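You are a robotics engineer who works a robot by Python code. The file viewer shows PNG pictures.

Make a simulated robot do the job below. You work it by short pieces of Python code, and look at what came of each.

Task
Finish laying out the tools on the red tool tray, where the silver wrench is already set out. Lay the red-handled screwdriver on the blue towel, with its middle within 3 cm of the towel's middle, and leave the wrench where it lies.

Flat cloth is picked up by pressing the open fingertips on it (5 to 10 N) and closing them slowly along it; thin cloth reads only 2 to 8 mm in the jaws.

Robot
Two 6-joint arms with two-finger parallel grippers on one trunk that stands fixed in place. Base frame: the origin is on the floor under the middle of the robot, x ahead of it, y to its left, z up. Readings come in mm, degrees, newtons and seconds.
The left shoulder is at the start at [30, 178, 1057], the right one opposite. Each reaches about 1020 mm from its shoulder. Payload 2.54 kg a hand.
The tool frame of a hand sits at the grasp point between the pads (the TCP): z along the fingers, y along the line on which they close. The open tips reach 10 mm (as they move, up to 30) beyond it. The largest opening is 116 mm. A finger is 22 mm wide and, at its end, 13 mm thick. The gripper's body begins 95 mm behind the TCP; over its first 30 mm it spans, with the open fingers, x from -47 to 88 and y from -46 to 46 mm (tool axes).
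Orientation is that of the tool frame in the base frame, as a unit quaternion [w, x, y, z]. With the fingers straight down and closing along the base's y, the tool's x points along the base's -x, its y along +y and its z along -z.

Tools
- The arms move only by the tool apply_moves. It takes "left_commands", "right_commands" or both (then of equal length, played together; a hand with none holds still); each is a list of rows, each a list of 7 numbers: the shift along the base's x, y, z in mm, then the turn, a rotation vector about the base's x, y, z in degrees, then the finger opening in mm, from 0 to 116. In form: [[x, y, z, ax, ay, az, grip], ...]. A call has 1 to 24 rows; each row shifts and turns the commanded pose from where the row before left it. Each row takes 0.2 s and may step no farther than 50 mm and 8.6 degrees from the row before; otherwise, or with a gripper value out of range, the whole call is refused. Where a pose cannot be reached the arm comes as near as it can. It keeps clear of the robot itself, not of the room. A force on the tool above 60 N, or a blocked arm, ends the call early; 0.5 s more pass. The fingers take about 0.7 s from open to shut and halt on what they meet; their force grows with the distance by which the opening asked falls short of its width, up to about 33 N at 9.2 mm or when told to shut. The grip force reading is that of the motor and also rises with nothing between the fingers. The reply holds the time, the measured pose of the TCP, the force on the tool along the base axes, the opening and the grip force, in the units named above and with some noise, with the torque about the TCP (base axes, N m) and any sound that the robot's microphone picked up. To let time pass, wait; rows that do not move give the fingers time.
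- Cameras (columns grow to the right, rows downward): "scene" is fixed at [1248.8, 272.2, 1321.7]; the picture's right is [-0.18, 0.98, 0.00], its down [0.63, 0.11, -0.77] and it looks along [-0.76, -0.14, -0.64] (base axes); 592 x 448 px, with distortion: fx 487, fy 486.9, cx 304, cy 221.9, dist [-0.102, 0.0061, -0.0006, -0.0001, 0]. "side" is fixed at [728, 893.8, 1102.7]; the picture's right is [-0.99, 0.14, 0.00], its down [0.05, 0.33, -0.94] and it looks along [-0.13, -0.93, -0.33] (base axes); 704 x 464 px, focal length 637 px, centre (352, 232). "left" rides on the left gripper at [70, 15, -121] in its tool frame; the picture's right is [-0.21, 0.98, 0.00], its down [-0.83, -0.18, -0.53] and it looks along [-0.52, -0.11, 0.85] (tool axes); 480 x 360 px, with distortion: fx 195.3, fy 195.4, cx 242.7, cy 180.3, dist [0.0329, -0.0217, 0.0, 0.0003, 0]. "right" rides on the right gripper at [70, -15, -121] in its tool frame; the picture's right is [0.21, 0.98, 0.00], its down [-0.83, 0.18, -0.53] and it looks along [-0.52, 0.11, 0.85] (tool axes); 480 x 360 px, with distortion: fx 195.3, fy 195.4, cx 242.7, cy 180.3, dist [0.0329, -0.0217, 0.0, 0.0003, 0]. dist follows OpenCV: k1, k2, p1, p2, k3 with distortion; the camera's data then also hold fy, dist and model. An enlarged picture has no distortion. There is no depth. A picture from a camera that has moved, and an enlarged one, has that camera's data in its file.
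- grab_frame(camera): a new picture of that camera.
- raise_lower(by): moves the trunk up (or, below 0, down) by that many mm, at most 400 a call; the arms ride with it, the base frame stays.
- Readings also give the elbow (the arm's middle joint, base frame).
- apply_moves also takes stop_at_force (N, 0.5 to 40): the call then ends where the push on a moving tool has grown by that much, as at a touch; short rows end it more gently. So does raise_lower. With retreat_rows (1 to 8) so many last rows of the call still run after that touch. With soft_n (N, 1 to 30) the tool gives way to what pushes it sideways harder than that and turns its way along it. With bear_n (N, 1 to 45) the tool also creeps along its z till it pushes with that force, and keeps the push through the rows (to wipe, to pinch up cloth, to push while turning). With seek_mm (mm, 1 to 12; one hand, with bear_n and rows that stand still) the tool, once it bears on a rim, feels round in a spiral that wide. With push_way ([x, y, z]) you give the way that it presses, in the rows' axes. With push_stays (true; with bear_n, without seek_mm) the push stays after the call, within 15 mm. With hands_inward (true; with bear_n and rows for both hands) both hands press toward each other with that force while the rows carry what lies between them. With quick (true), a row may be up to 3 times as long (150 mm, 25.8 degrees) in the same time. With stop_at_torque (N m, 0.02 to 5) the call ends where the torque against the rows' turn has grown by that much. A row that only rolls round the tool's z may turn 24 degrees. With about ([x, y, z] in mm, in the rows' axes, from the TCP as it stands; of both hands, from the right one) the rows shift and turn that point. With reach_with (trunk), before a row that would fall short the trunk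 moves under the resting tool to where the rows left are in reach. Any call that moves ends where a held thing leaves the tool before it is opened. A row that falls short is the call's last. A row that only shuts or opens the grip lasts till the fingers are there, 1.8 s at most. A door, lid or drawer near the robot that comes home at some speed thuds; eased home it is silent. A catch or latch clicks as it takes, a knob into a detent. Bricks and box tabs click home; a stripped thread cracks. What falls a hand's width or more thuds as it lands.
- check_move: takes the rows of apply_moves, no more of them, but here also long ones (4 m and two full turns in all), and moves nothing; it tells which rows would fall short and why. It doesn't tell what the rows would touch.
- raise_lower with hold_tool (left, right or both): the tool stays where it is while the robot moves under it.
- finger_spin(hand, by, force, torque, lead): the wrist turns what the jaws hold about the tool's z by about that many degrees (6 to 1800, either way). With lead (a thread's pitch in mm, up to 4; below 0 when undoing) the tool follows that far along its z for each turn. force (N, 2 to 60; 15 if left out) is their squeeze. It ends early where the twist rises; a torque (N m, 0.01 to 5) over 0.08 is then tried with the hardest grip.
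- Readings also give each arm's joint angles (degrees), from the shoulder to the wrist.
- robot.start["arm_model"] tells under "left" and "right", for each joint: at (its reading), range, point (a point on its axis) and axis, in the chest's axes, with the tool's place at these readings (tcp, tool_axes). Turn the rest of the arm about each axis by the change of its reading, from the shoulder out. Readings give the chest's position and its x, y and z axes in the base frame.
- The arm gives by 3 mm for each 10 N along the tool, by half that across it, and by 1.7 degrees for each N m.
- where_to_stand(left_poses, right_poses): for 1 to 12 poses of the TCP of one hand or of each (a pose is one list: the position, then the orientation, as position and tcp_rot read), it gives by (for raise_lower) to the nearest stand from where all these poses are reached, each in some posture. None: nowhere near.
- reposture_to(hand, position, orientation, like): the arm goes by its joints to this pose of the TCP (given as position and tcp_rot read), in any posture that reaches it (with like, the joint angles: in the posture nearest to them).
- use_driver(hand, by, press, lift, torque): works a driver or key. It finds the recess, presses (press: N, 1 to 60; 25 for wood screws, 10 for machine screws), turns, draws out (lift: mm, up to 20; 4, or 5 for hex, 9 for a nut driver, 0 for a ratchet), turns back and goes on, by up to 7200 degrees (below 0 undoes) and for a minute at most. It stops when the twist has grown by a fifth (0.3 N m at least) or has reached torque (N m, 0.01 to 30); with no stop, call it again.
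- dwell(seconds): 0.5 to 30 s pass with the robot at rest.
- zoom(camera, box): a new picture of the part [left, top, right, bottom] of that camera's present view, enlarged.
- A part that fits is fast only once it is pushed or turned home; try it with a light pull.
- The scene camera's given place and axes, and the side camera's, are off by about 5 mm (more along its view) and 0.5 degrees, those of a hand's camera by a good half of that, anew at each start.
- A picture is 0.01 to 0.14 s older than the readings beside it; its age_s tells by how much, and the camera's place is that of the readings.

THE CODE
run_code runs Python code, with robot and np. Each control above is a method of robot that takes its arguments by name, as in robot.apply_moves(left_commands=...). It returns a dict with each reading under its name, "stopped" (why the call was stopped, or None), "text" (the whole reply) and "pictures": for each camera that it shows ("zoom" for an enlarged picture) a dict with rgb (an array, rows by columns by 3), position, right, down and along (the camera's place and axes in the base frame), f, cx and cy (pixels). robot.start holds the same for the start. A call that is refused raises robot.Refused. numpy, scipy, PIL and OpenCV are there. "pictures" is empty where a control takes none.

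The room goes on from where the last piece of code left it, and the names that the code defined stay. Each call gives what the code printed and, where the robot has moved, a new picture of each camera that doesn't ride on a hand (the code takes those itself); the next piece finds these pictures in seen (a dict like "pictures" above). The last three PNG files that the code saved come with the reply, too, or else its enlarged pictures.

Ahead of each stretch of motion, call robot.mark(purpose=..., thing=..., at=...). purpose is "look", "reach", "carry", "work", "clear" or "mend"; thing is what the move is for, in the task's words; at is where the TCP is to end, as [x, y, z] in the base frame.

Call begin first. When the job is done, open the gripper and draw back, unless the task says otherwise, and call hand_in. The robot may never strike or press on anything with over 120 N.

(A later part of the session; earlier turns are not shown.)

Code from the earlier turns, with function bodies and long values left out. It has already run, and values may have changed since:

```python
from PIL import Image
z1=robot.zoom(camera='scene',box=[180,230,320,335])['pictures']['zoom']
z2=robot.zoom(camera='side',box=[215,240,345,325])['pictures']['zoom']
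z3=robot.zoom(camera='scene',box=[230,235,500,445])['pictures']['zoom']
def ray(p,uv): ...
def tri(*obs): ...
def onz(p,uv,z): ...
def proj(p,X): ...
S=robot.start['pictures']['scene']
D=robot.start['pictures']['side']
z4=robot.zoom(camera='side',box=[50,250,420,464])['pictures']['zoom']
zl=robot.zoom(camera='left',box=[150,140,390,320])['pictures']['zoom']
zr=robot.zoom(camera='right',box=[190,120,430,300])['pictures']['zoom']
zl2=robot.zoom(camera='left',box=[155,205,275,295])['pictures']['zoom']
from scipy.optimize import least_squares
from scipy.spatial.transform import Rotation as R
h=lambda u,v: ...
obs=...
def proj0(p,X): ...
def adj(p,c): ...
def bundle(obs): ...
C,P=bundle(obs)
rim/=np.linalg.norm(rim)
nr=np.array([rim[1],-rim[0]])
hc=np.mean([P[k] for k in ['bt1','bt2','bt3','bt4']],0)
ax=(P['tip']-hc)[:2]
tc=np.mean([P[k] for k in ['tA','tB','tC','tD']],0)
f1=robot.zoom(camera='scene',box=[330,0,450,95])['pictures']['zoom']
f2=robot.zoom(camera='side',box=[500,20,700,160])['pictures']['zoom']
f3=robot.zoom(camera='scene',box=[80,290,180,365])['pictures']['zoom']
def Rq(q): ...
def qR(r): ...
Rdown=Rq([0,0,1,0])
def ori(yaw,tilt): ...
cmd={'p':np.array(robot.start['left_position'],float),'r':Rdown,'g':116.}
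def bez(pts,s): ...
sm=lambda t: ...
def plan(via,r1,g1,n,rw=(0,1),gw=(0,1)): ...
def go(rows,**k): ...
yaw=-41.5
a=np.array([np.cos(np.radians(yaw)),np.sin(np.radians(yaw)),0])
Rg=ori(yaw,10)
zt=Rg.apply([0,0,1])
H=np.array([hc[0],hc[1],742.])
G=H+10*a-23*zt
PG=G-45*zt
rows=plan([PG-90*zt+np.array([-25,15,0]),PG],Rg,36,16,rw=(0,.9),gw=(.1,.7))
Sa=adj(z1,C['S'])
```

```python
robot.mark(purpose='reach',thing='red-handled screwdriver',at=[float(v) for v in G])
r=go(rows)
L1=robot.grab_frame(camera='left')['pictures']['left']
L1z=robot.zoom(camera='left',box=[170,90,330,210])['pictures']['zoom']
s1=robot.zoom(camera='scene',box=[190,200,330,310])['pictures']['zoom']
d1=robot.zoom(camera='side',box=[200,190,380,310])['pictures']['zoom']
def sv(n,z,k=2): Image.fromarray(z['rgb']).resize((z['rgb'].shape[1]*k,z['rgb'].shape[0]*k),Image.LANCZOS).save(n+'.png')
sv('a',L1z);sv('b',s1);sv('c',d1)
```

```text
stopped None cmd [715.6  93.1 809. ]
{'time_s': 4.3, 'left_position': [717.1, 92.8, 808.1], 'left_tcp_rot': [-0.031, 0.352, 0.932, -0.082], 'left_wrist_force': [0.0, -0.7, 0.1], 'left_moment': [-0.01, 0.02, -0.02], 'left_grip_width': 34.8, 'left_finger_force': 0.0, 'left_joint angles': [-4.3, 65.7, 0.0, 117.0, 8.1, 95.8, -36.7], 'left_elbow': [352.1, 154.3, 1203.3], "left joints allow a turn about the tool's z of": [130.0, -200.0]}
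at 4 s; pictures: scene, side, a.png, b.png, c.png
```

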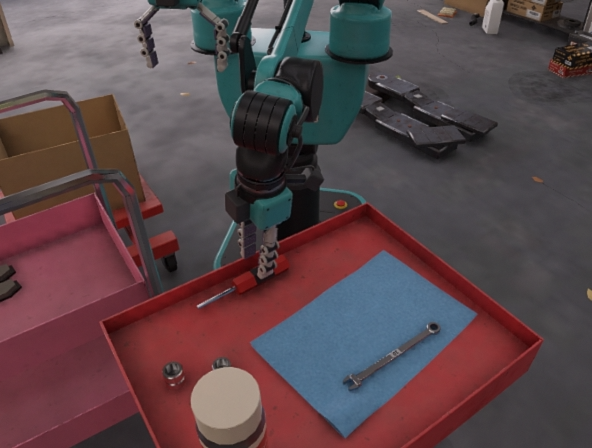

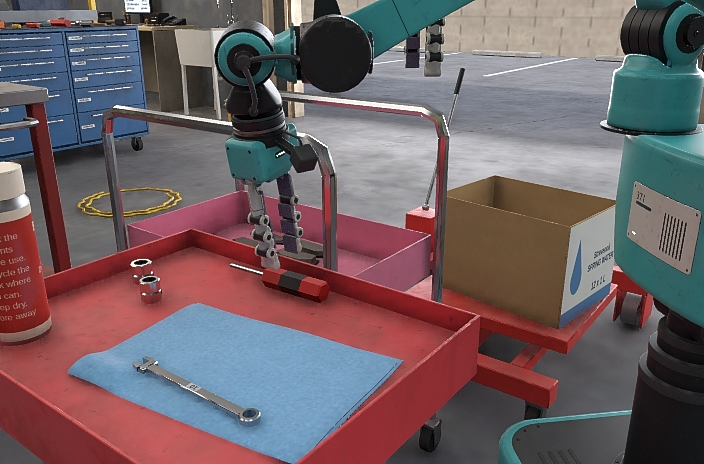

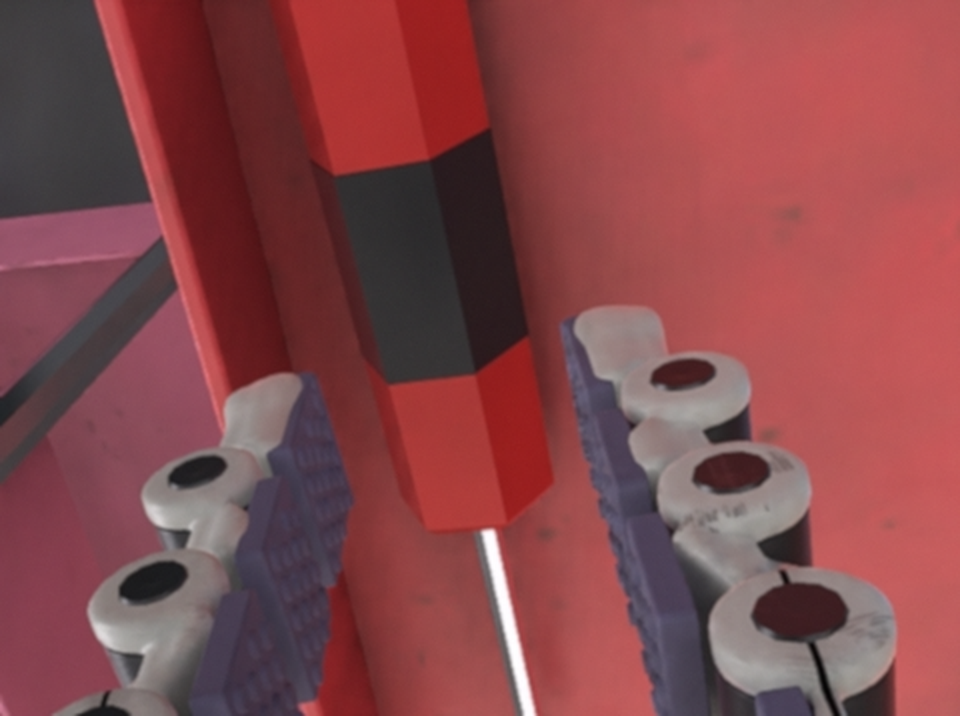

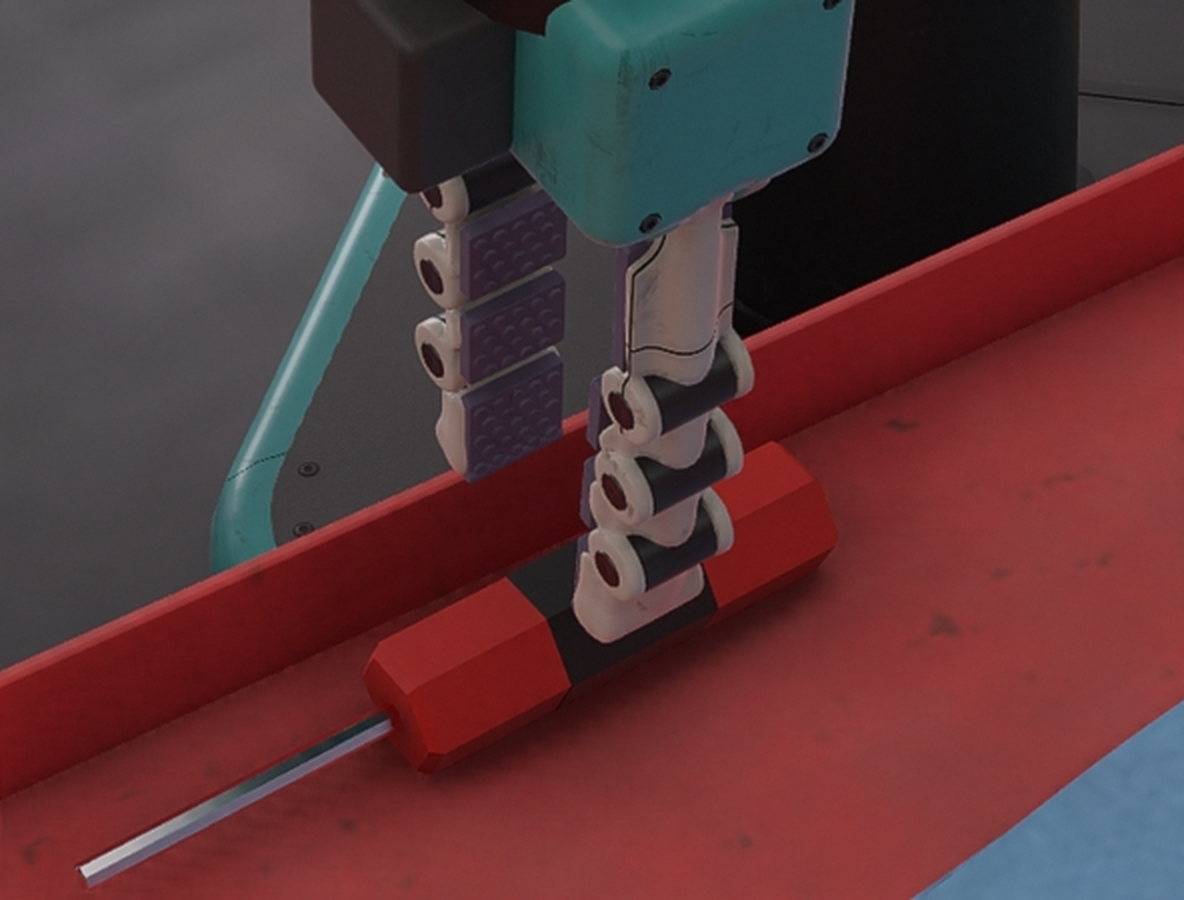

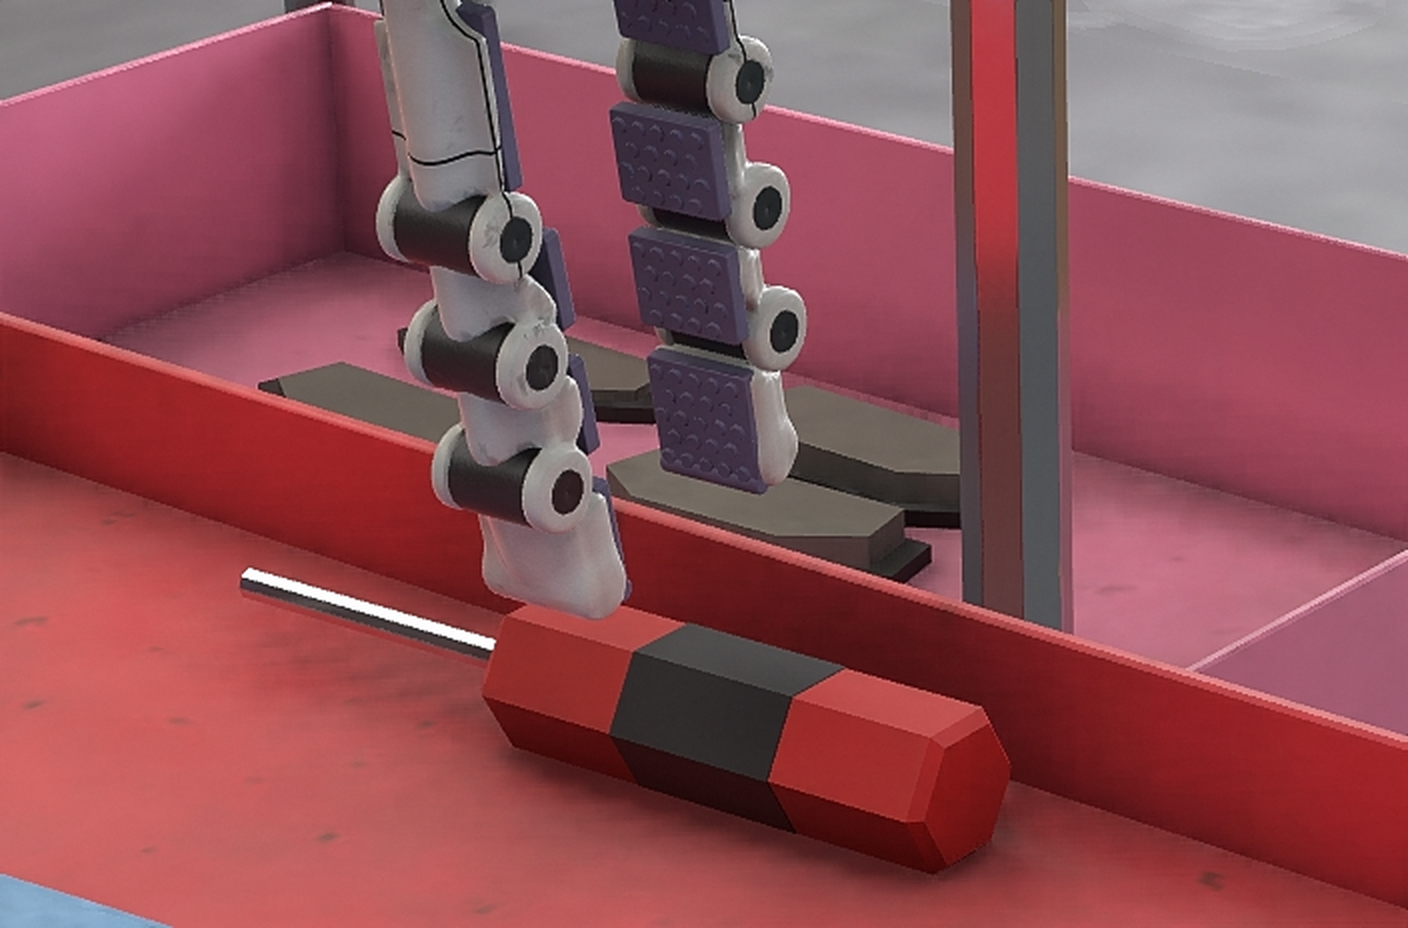

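```python
obs2={k:[o for o in v if o[0] in 'SD'] for k,v in obs.items()}
obs2={k:v for k,v in obs2.items() if len(v)>1}
for k,uv in dict(bt1=(388,384),bt2=(477,373),bt3=(335,177),bt4=(430,160),bs1=(529,335),bs2=(491,127)).items(): obs2[k].append(('L',L1z,h(*uv)))
obs2['f1']=[('S',s1,h(471,481)),('D',d1,h(662,469)),('L',L1z,h(353,498))]
obs2['f2']=[('S',s1,h(563,435)),('D',d1,h(761,491)),('L',L1z,h(316,376))]
obs2['f3']=[('S',s1,h(469,396)),('D',d1,h(647,358))]
obs2['f4']=[('S',s1,h(563,355)),('D',d1,h(746,381)),('L',L1z,h(290,446))]
obs2['k1']=[('D',d1,h(786,330)),('L',L1z,h(197,471))]
obs2['k2']=[('D',d1,h(568,494)),('L',L1z,h(683,374))]
obs2['g2']=[('D',d1,h(631,594)),('L',L1z,h(562,322))]
C2,P2=bundle(obs2)
Rt=Rq(r['left_tcp_rot']);pt=np.array(r['left_position'])
print('tool frame')
for k in ['tip','bt1','bt2','bt3','bt4','bs1','bs2','f1','f2','f3','f4','k1','k2','g2']: print(k,Rt.inv().apply(P2[k]-pt).round(1))
H2=np.mean([P2[k] for k in ['bt1','bt2','bt3','bt4']],0)-[0,0,13];print(H2,Rt.inv().apply(H2-pt))
```

```text
rms 0.4222408171490444 max 2.1344698643094837
S [-2.48  1.37  0.15  0.22 -0.63 -0.06]
D [-2.18  0.62  0.07 -0.2  -0.3   0.3 ]
L [-0.6  -0.84 -2.35 -0.01  0.03  0.01]
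R [-0. -0.  0.  0. -0.  0.]
tip [792.4  10.6 742. ]
bt1 [710.9  71.8 754.1]
bt2 [720.4  83.  753.4]
bt3 [683.8  95.2 753.4]
bt4 [693.7 106.3 753.2]
bs1 [725.5  88.  740.1]
bs2 [698.7 112.  740.2]
tA [834.9 106.7 730.6]
tB [592.4 286.  728.6]
tD [955.2 262.7 731.1]
ring [759.5 371.8 736.3]
r1 [ 859.8 -116.5  758.6]
r2 [492.2 243.3 754. ]
so1 [916.5  21.2 759.5]
f1 [713.5  67.4 782. ]
f2 [697.4  81.5 782.4]
f3 [715.1  69.4 804.7]
f4 [698.8  83.7 804.3]
k1 [691.3  77.1 810.7]
k2 [730.6 121.1 799.4]
g2 [720.8 107.4 775. ]
tool frame
tip [-110.8   -0.2   67.2]
bt1 [ -9.2 -10.1  56.6]
bt2 [-9.   4.4 54.7]
bt3 [ 26.6 -10.4  57.4]
bt4 [26.5  4.3 55. ]
bs1 [-9.4 13.8 66.6]
bs2 [26.5 14.1 66.4]
f1 [-14.1 -16.6  29.4]
f2 [  7.3 -16.6  29.1]
f3 [-14.  -18.    6.6]
f4 [  7.7 -18.    7. ]
k1 [  9.  -28.8   2.5]
k2 [ 8.6 31.2  3.3]
g2 [ 6.9 19.  30.3]
[702.18809449  89.07775107 740.52488117] [ 8.72429345 -0.65526778 68.74644774]
at 4 s; pictures: none, as the robot has not moved
```

```python
yt=Rg.apply([0,1,0])
G=cmd['p']+46*zt-1.4*yt
robot.mark(purpose='reach',thing='red-handled screwdriver',at=[float(v) for v in G])
rows=plan([G-25*zt,G],Rg,36,7)
r=go(rows,stop_at_force=6)
L2z=robot.zoom(camera='left',box=[170,90,330,210])['pictures']['zoom']
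s2=robot.zoom(camera='scene',box=[190,200,330,310])['pictures']['zoom']
d2=robot.zoom(camera='side',box=[200,190,380,310])['pictures']['zoom']
sv('a',L2z);sv('b',s2,1);sv('c',d2,1)
```

```text
stopped None cmd [709.4  86.1 763.9]
{'time_s': 6.9, 'left_position': [708.7, 86.0, 764.1], 'left_tcp_rot': [-0.031, 0.352, 0.932, -0.082], 'left_wrist_force': [0.3, 1.1, -0.7], 'left_moment': [-0.03, 0.05, 0.03], 'left_grip_width': 34.8, 'left_finger_force': 0.0, 'left_joint angles': [-4.9, 69.0, 0.0, 122.2, 8.1, 95.7, -36.2], 'left_elbow': [355.3, 150.2, 1184.2], "left joints allow a turn about the tool's z of": [130.0, -200.0]}
at 7 s; pictures: scene, side, a.png, b.png, c.png
```

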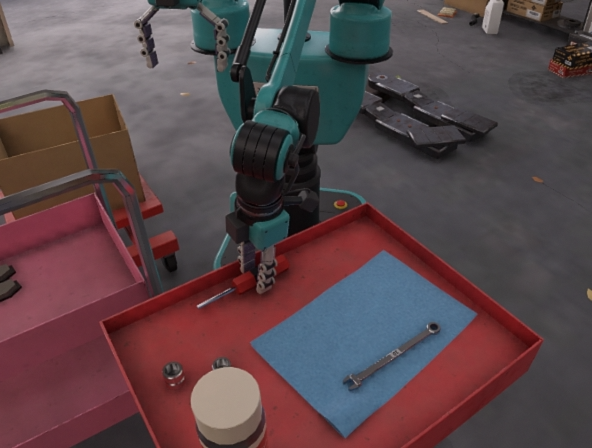

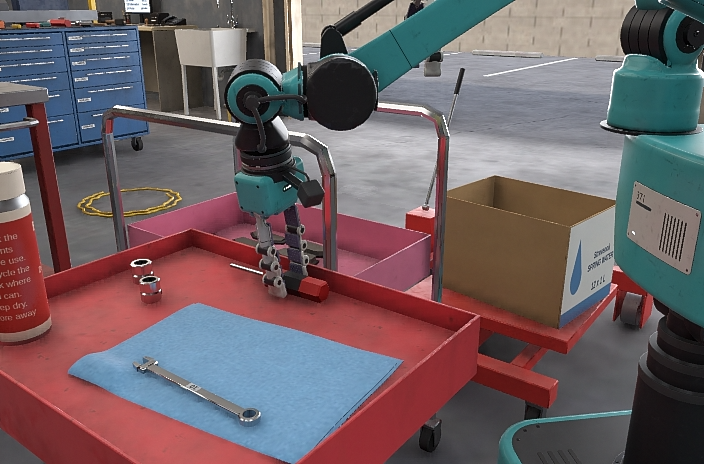

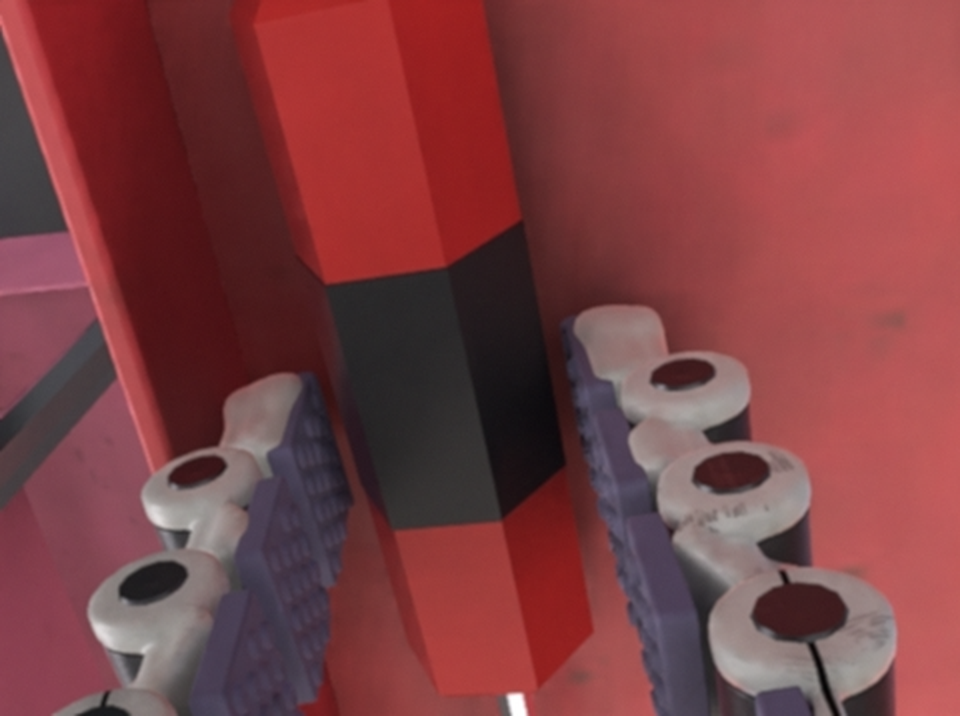

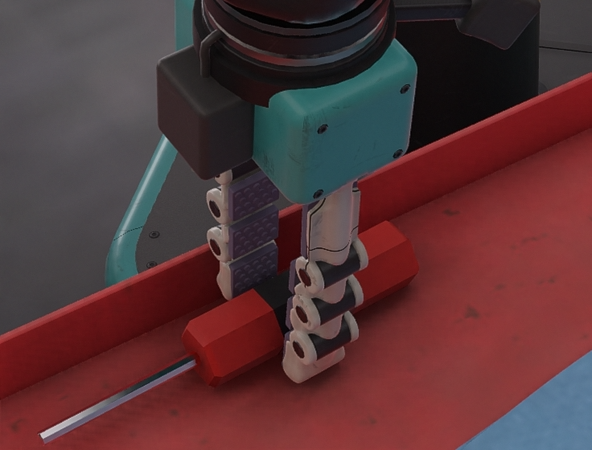

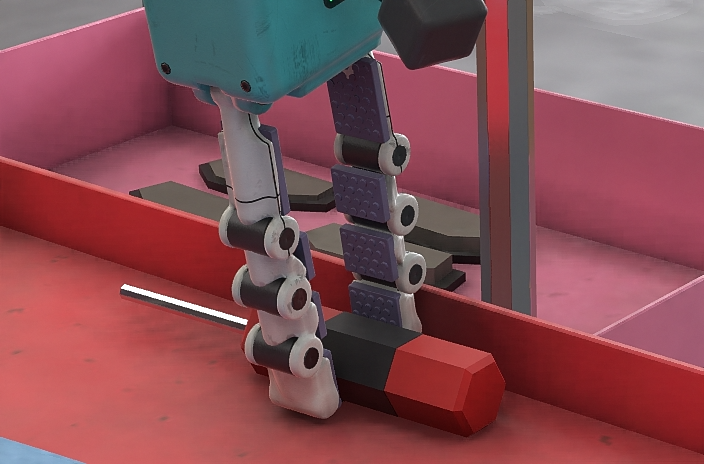

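```python
r=go([[0,0,0,0,0,0,21]])
L3z=robot.zoom(camera='left',box=[170,90,330,210])['pictures']['zoom']
d3=robot.zoom(camera='side',box=[200,190,380,310])['pictures']['zoom']
sv('a',L3z);sv('c',d3,1)
tc2=(P2['tB']+P2['tD'])/2;print(tc2,(P['tB']+P['tD'])/2)
yawp=-40;ap=np.array([np.cos(np.radians(yawp)),np.sin(np.radians(yawp)),0])
Rp=ori(yawp,4);mid=np.array([774.5,274.5,743.])
T=mid-17*ap-23*Rp.apply([0,0,1]);print(T)
T1=T+[0,0,8]
rows=plan([cmd['p']-105*zt,T1+[0,0,85],T1],Rp,21,14,rw=(.25,.85))
print((cmd['p']+np.cumsum(np.array(rows)[:,:3],0)).round(1))
print(robot.check_move(left_commands=rows+[[0,0,-12,0,0,0,21],[0,0,60,0,0,0,21],[-60,0,60,0,0,0,21]])['text'])
```

```text
stopped None cmd [709.4  86.1 763.9]
{'time_s': 7.6, 'left_position': [708.5, 85.8, 764.3], 'left_tcp_rot': [-0.031, 0.352, 0.932, -0.082], 'left_wrist_force': [-0.8, -0.1, -0.3], 'left_mean force': [0.03, 0.25, 0.12], 'left_moment': [-0.01, -0.01, 0.03], 'left_grip_width': 29.2, 'left_finger_force': 23.7, 'left_joint angles': [-4.9, 69.0, 0.0, 122.2, 8.1, 95.8, -36.1], 'left_elbow': [355.3, 150.2, 1184.2], "left joints allow a turn about the tool's z of": [130.0, -200.0]}
[773.77137578 274.31332061 729.84527098] [771.91385754 276.31596928 731.4349831 ]
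[762.5085322  286.65643022 765.94397316]
[[709.9  86.8 768.4]
 [711.6  89.9 780.1]
 [714.8  97.6 795.9]
 [719.4 111.8 812.5]
 [725.6 133.3 826.7]
 [732.8 160.8 836.2]
 [740.5 191.5 839.6]
 [747.7 221.7 836.6]
 [753.8 247.9 827.9]
 [758.2 267.4 815.2]
 [760.9 279.4 800.8]
 [762.1 285.  787.4]
 [762.5 286.5 777.6]
 [762.5 286.7 773.9]]
every row is in reach
at 8 s; pictures: scene, side, a.png, c.png
```

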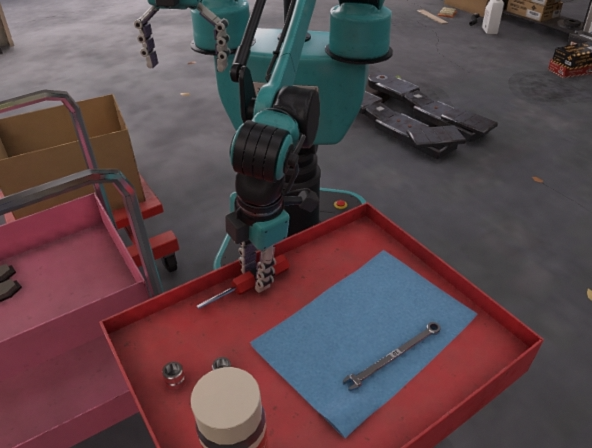

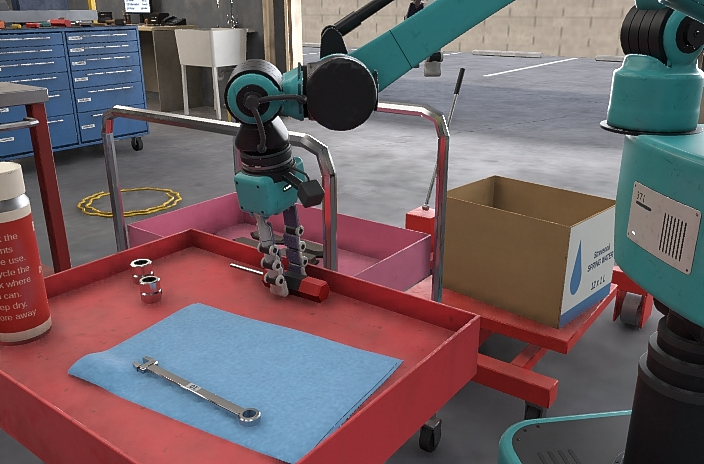

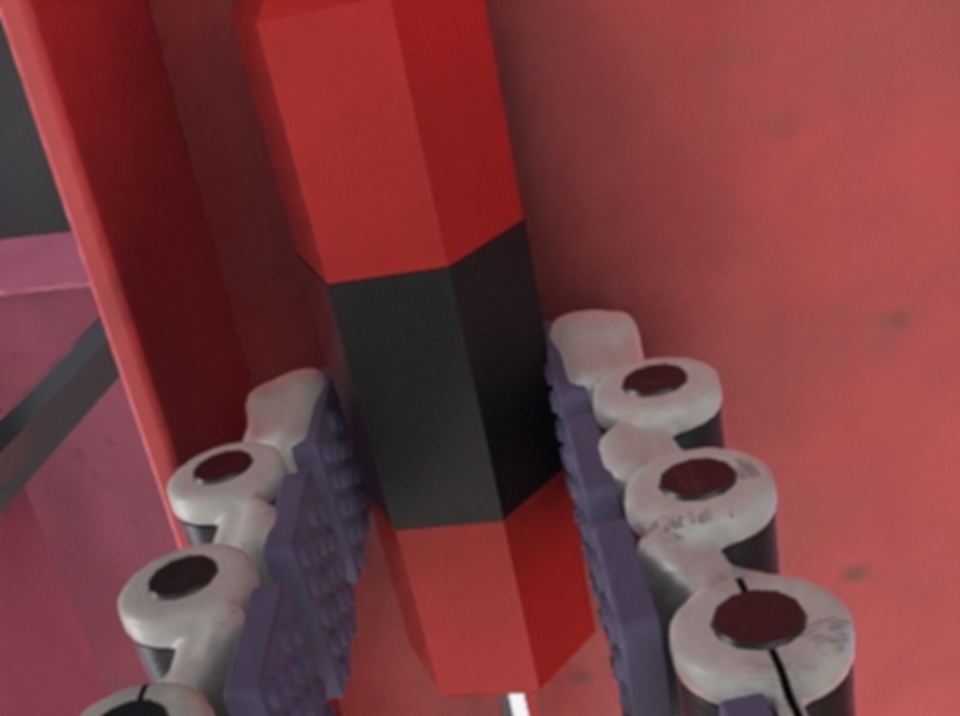

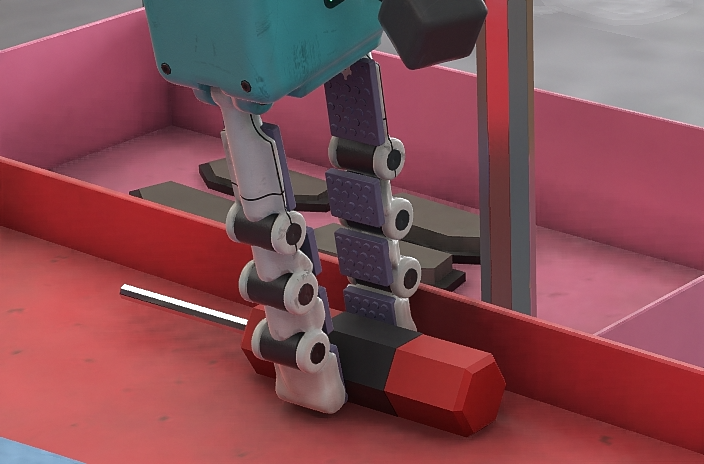

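```python
robot.mark(purpose='carry',thing='red-handled screwdriver',at=[float(v) for v in T])
r=go(rows)
L4=robot.grab_frame(camera='left')['pictures']['left']
L4z=robot.zoom(camera='left',box=[170,90,330,210])['pictures']['zoom']
d4=robot.zoom(camera='side',box=[130,280,340,420])['pictures']['zoom']
sv('a',L4z,1);sv('b',L4);sv('c',d4,1)
```

```text
stopped None cmd [762.5 286.7 773.9]
{'time_s': 10.8, 'left_position': [762.2, 287.2, 775.8], 'left_tcp_rot': [-0.012, 0.34, 0.94, -0.033], 'left_wrist_force': [-0.1, -0.5, -0.1], 'left_moment': [0.02, 0.0, -0.01], 'left_grip_width': 29.2, 'left_finger_force': 23.7, 'left_joint angles': [9.3, 76.6, 0.0, 110.7, 2.6, 92.8, -49.2], 'left_elbow': [367.4, 231.8, 1138.0], "left joints allow a turn about the tool's z of": [120.0, -220.0]}
at 11 s; pictures: scene, side, a.png, b.png, c.png
```

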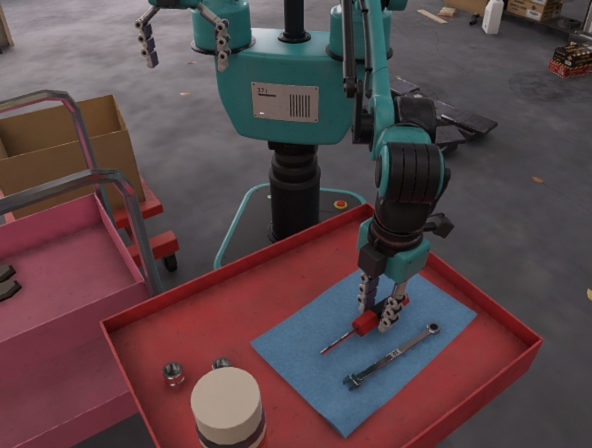

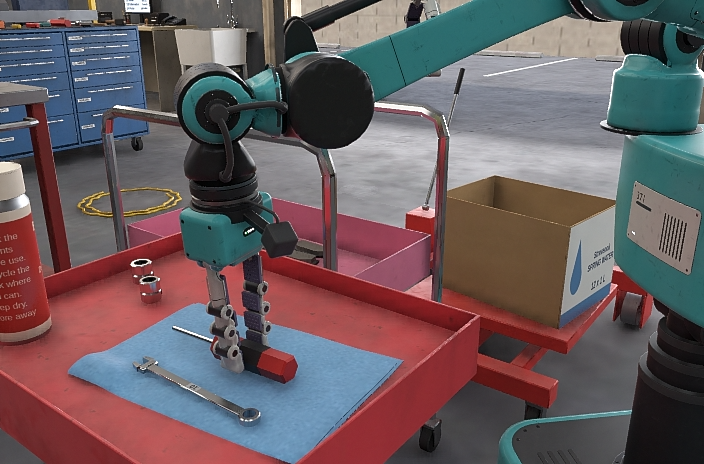

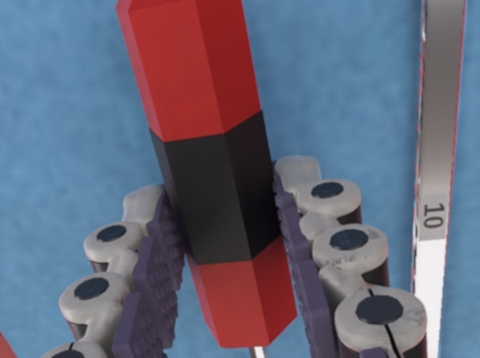

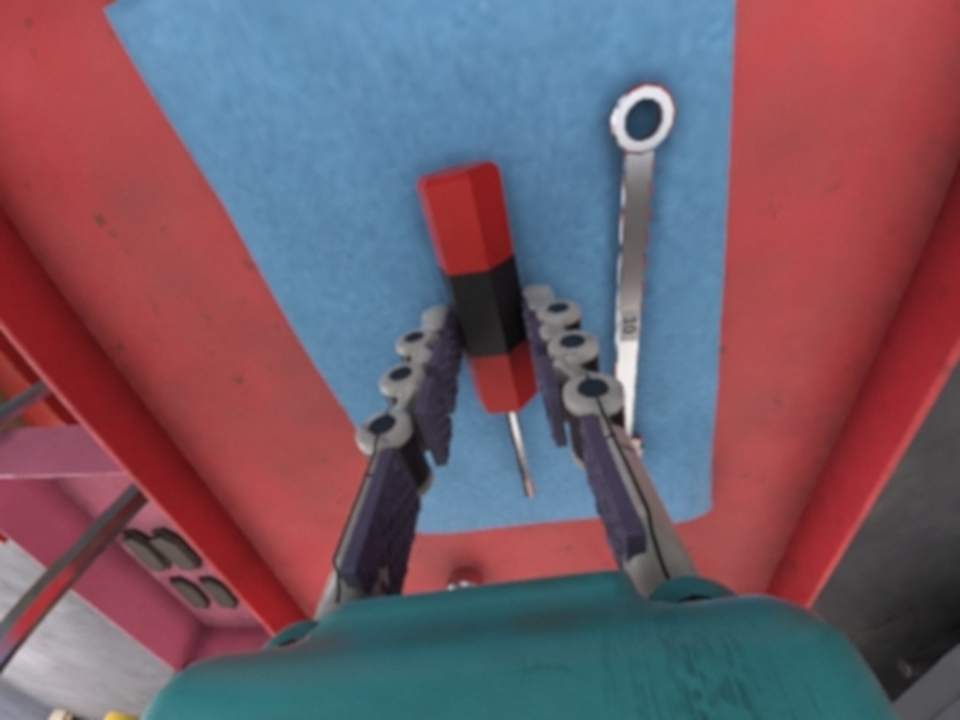

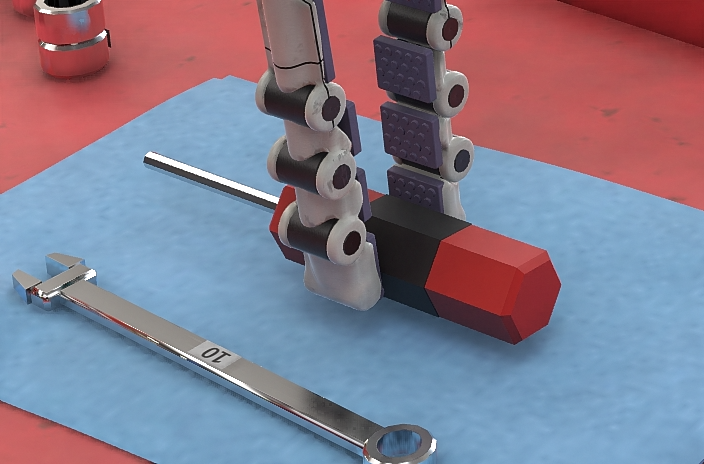

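```python
r=go([[0,0,-2,0,0,0,21]]*2+[[0,0,-1.2,0,0,0,21]]*8,stop_at_force=3)
d5=robot.zoom(camera='side',box=[130,280,340,420])['pictures']['zoom']
L5z=robot.zoom(camera='left',box=[170,90,330,210])['pictures']['zoom']
sv('a',L5z,1);sv('c',d5,1)
```

```text
stopped stopped in row 8 (left hand): the force on the tool changed by as much as was asked; the commanded pose now lies on the row's line, as far along as the tool got cmd [762.5 286.7 760.3]
{'time_s': 12.8, 'left_position': [762.9, 287.6, 767.8], 'left_tcp_rot': [-0.012, 0.34, 0.94, -0.033], 'left_wrist_force': [0.0, 0.6, -0.5], 'left_moment': [-0.03, 0.0, -0.04], 'left_grip_width': 29.2, 'left_finger_force': 24.0, 'left_joint angles': [9.3, 77.5, 0.0, 111.1, 2.6, 92.9, -49.2], 'left_elbow': [371.9, 235.5, 1134.5], "left joints allow a turn about the tool's z of": [120.0, -220.0]}
time_s: 12.8
left_position: [762.9, 287.6, 767.8]
left_tcp_rot: [-0.012, 0.34, 0.94, -0.033]
left_wrist_force: [0.0, 0.6, -0.5]
left_moment: [-0.03, 0.0, -0.04]
left_grip_width: 29.2
left_finger_force: 24.0
left_joint angles: [9.3, 77.5, 0.0, 111.1, 2.6, 92.9, -49.2]
left_elbow: [371.9, 235.5, 1134.5]
right_position: [486.4, -80.2, 1016.9]
right_tcp_rot: [0.0, 0.0, 1.0, 0.0]
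right_wrist_force: [-0.5, 0.3, 0.3]
right_moment: [-0.03, 0.02, 0.01]
right_grip_width: 115.6
right_finger_force: 0.1
right_joint angles: [-12.0, 11.1, 0.0, 115.4, 0.0, 89.8, 12.0]
right_elbow: [96.6, -163.2, 1405.0]
left joints allow a turn about the tool's z of: [120.0, -220.0]
trunk travel left (down, up): [-105.0, 435.0]
chest position: [3.9, 0.6, 1056.2]
chest axes: [[1.0, 0.0, -0.0035], [0.0, 1.0, -0.0006], [0.0035, 0.0006, 1.0]]
stopped in row 8 (left hand): the force on the tool changed by as much as was asked; the commanded pose now lies on the row's line, as far along as the tool got
at 13 s; pictures: scene, side, a.png, c.png
```

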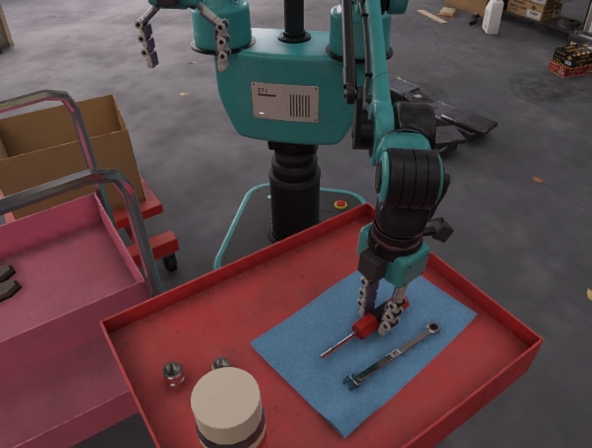

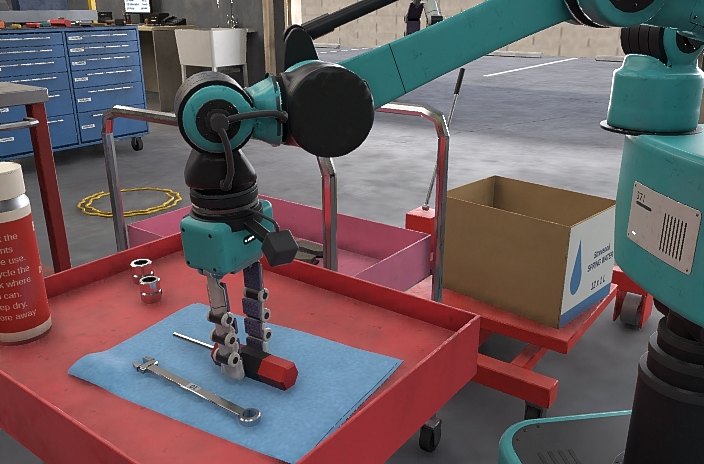

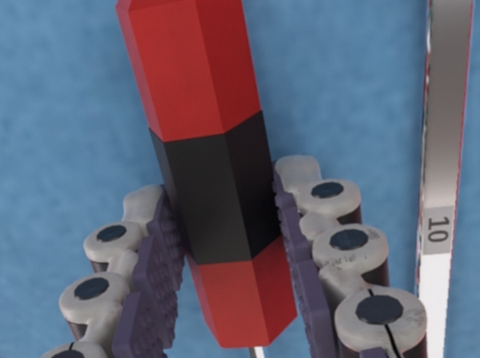

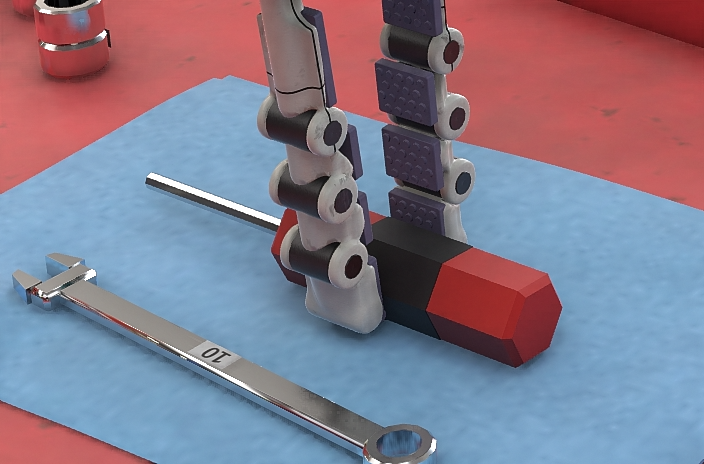

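```python
cmd['p']=np.array(r['left_position'],float)
E=cmd['p']+[-110,0,150]
robot.mark(purpose='clear',thing='red-handled screwdriver',at=[float(v) for v in E])
cmd['g']=46
rows=[[0,0,0,0,0,0,34],[0,0,0,0,0,0,46]]+plan([cmd['p']+[2,3,70],cmd['p']+[0,3,120],E],Rp,46,10)
print(robot.check_move(left_commands=rows)['text'])
r=go(rows)
e1=robot.zoom(camera='scene',box=[230,235,500,445])['pictures']['zoom']
e2=robot.zoom(camera='side',box=[50,250,420,464])['pictures']['zoom']
sv('a',e1);sv('b',e2)
```

```text
every row is in reach
stopped None cmd [652.9 287.6 917.8]
{'time_s': 16.0, 'left_position': [653.3, 286.4, 918.1], 'left_tcp_rot': [-0.011, 0.34, 0.94, -0.033], 'left_wrist_force': [-0.1, 1.0, 0.2], 'left_moment': [0.0, 0.02, -0.02], 'left_grip_width': 46.1, 'left_finger_force': 0.1, 'left_joint angles': [10.9, 44.7, 0.0, 116.0, 2.6, 92.9, -50.7], 'left_elbow': [275.0, 225.3, 1309.6], "left joints allow a turn about the tool's z of": [120.0, -220.0]}
at 16 s; pictures: scene, side, a.png, b.png
```

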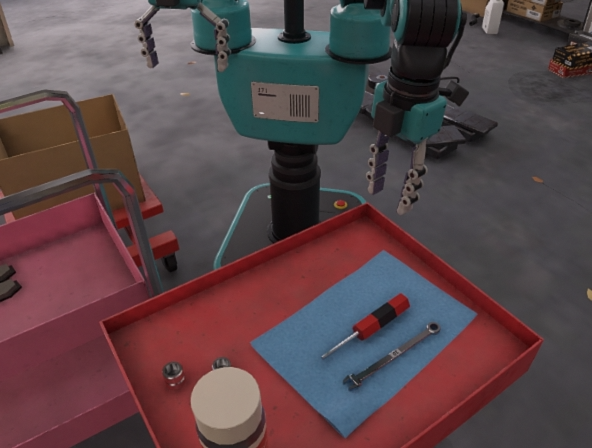

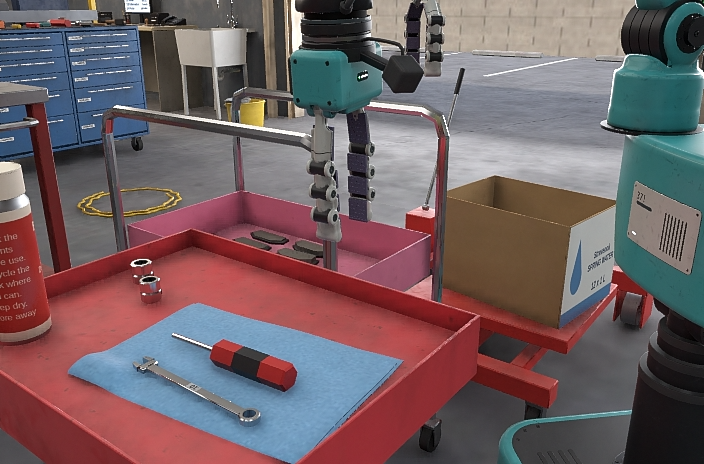

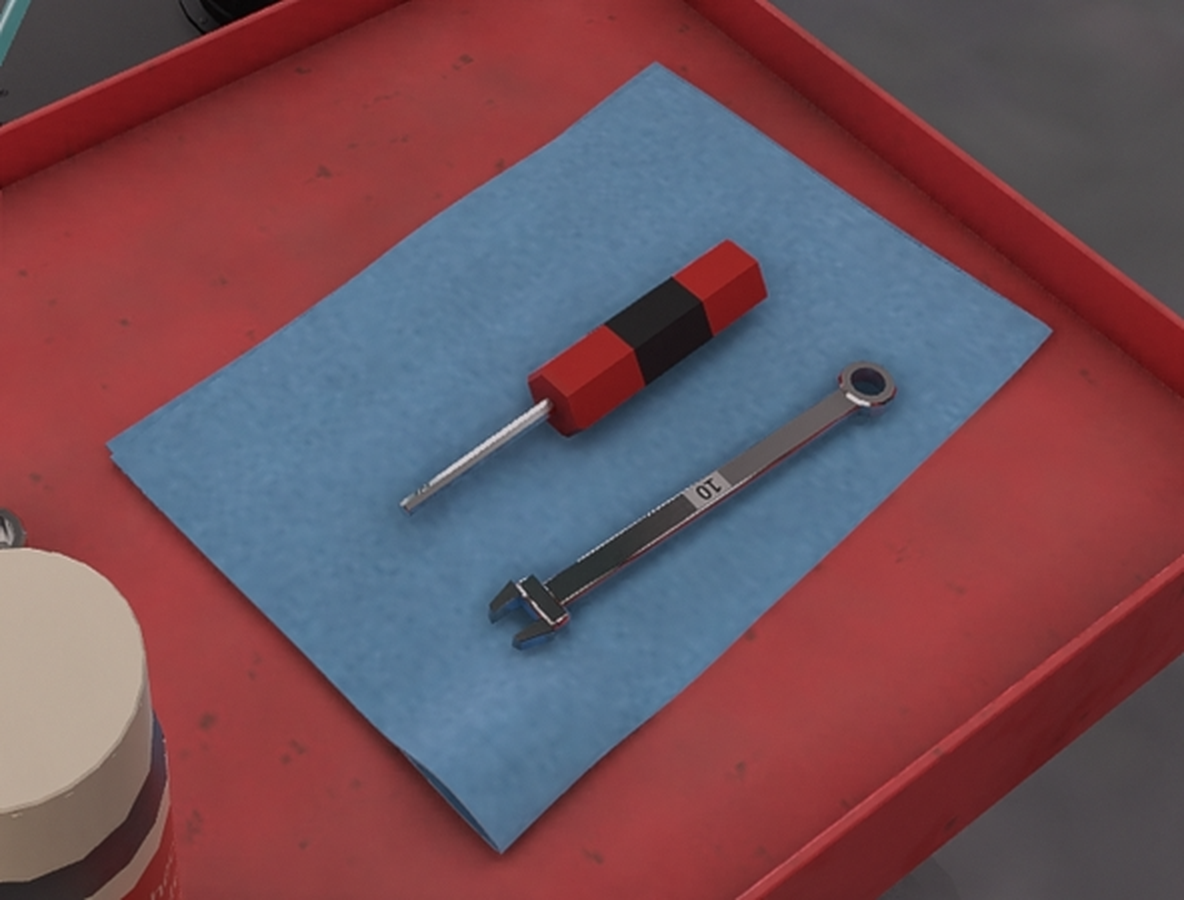

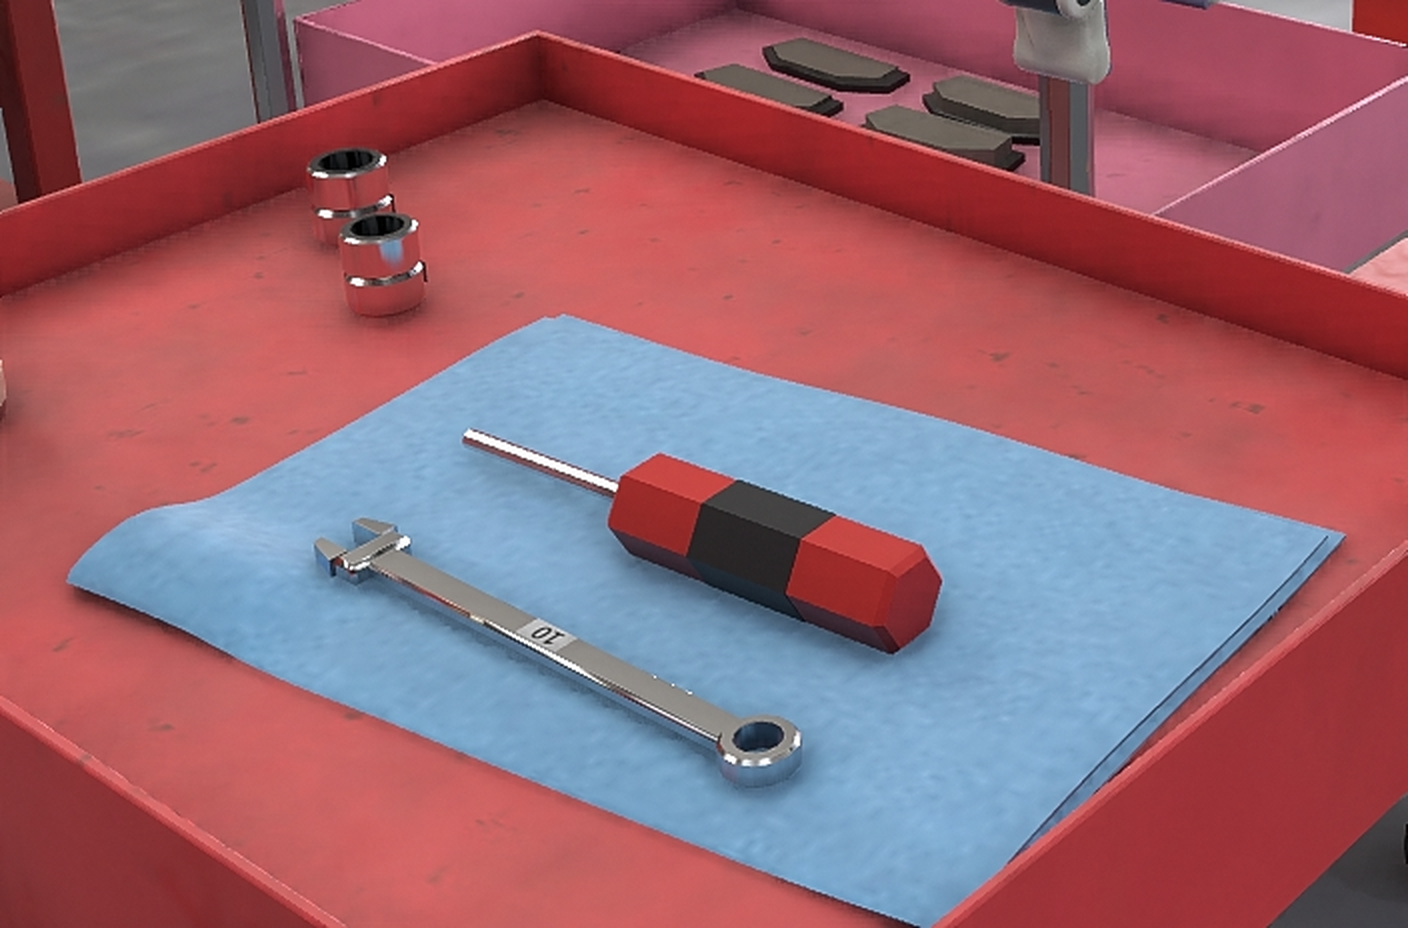

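```python
A=adj(e1,C['S']);B=adj(e2,C['D'])
t=lambda u,v:tri((A,h(*u)),(B,h(*v)))[0]
tip=t((406,506),(467,437));hb=np.mean([t((604,324),(736,479)),t((634,349),(701,503)),t((672,277),(835,514)),t((702,302),(801,539))],0)
u=(tip-hb)[:2];u/=np.linalg.norm(u);butt=hb[:2]-50*u;m=(butt+tip[:2])/2
tm=np.mean([onz(A,h(*c),731.3) for c in [(107,446),(656,62),(1052,330),(502,854)]],0)
print('middle',m,'towel',tm,'dist',np.linalg.norm(m-tm[:2]),'handle centre dist',np.linalg.norm((hb-tm)[:2]))
print('wrench ring shift',t((867,381),(760,736))-P['ring'])
```

```text
middle [781.91782888 272.70473504] towel [772.35 276.2  731.3 ] dist 10.186276392593575 handle centre dist 25.190238684855675
wrench ring shift [ 0.16011042 -0.02446683 -0.0389241 ]
at 16 s; pictures: none, as the robot has not moved
```

Request:
hand_in()

```text
Handed in.
```

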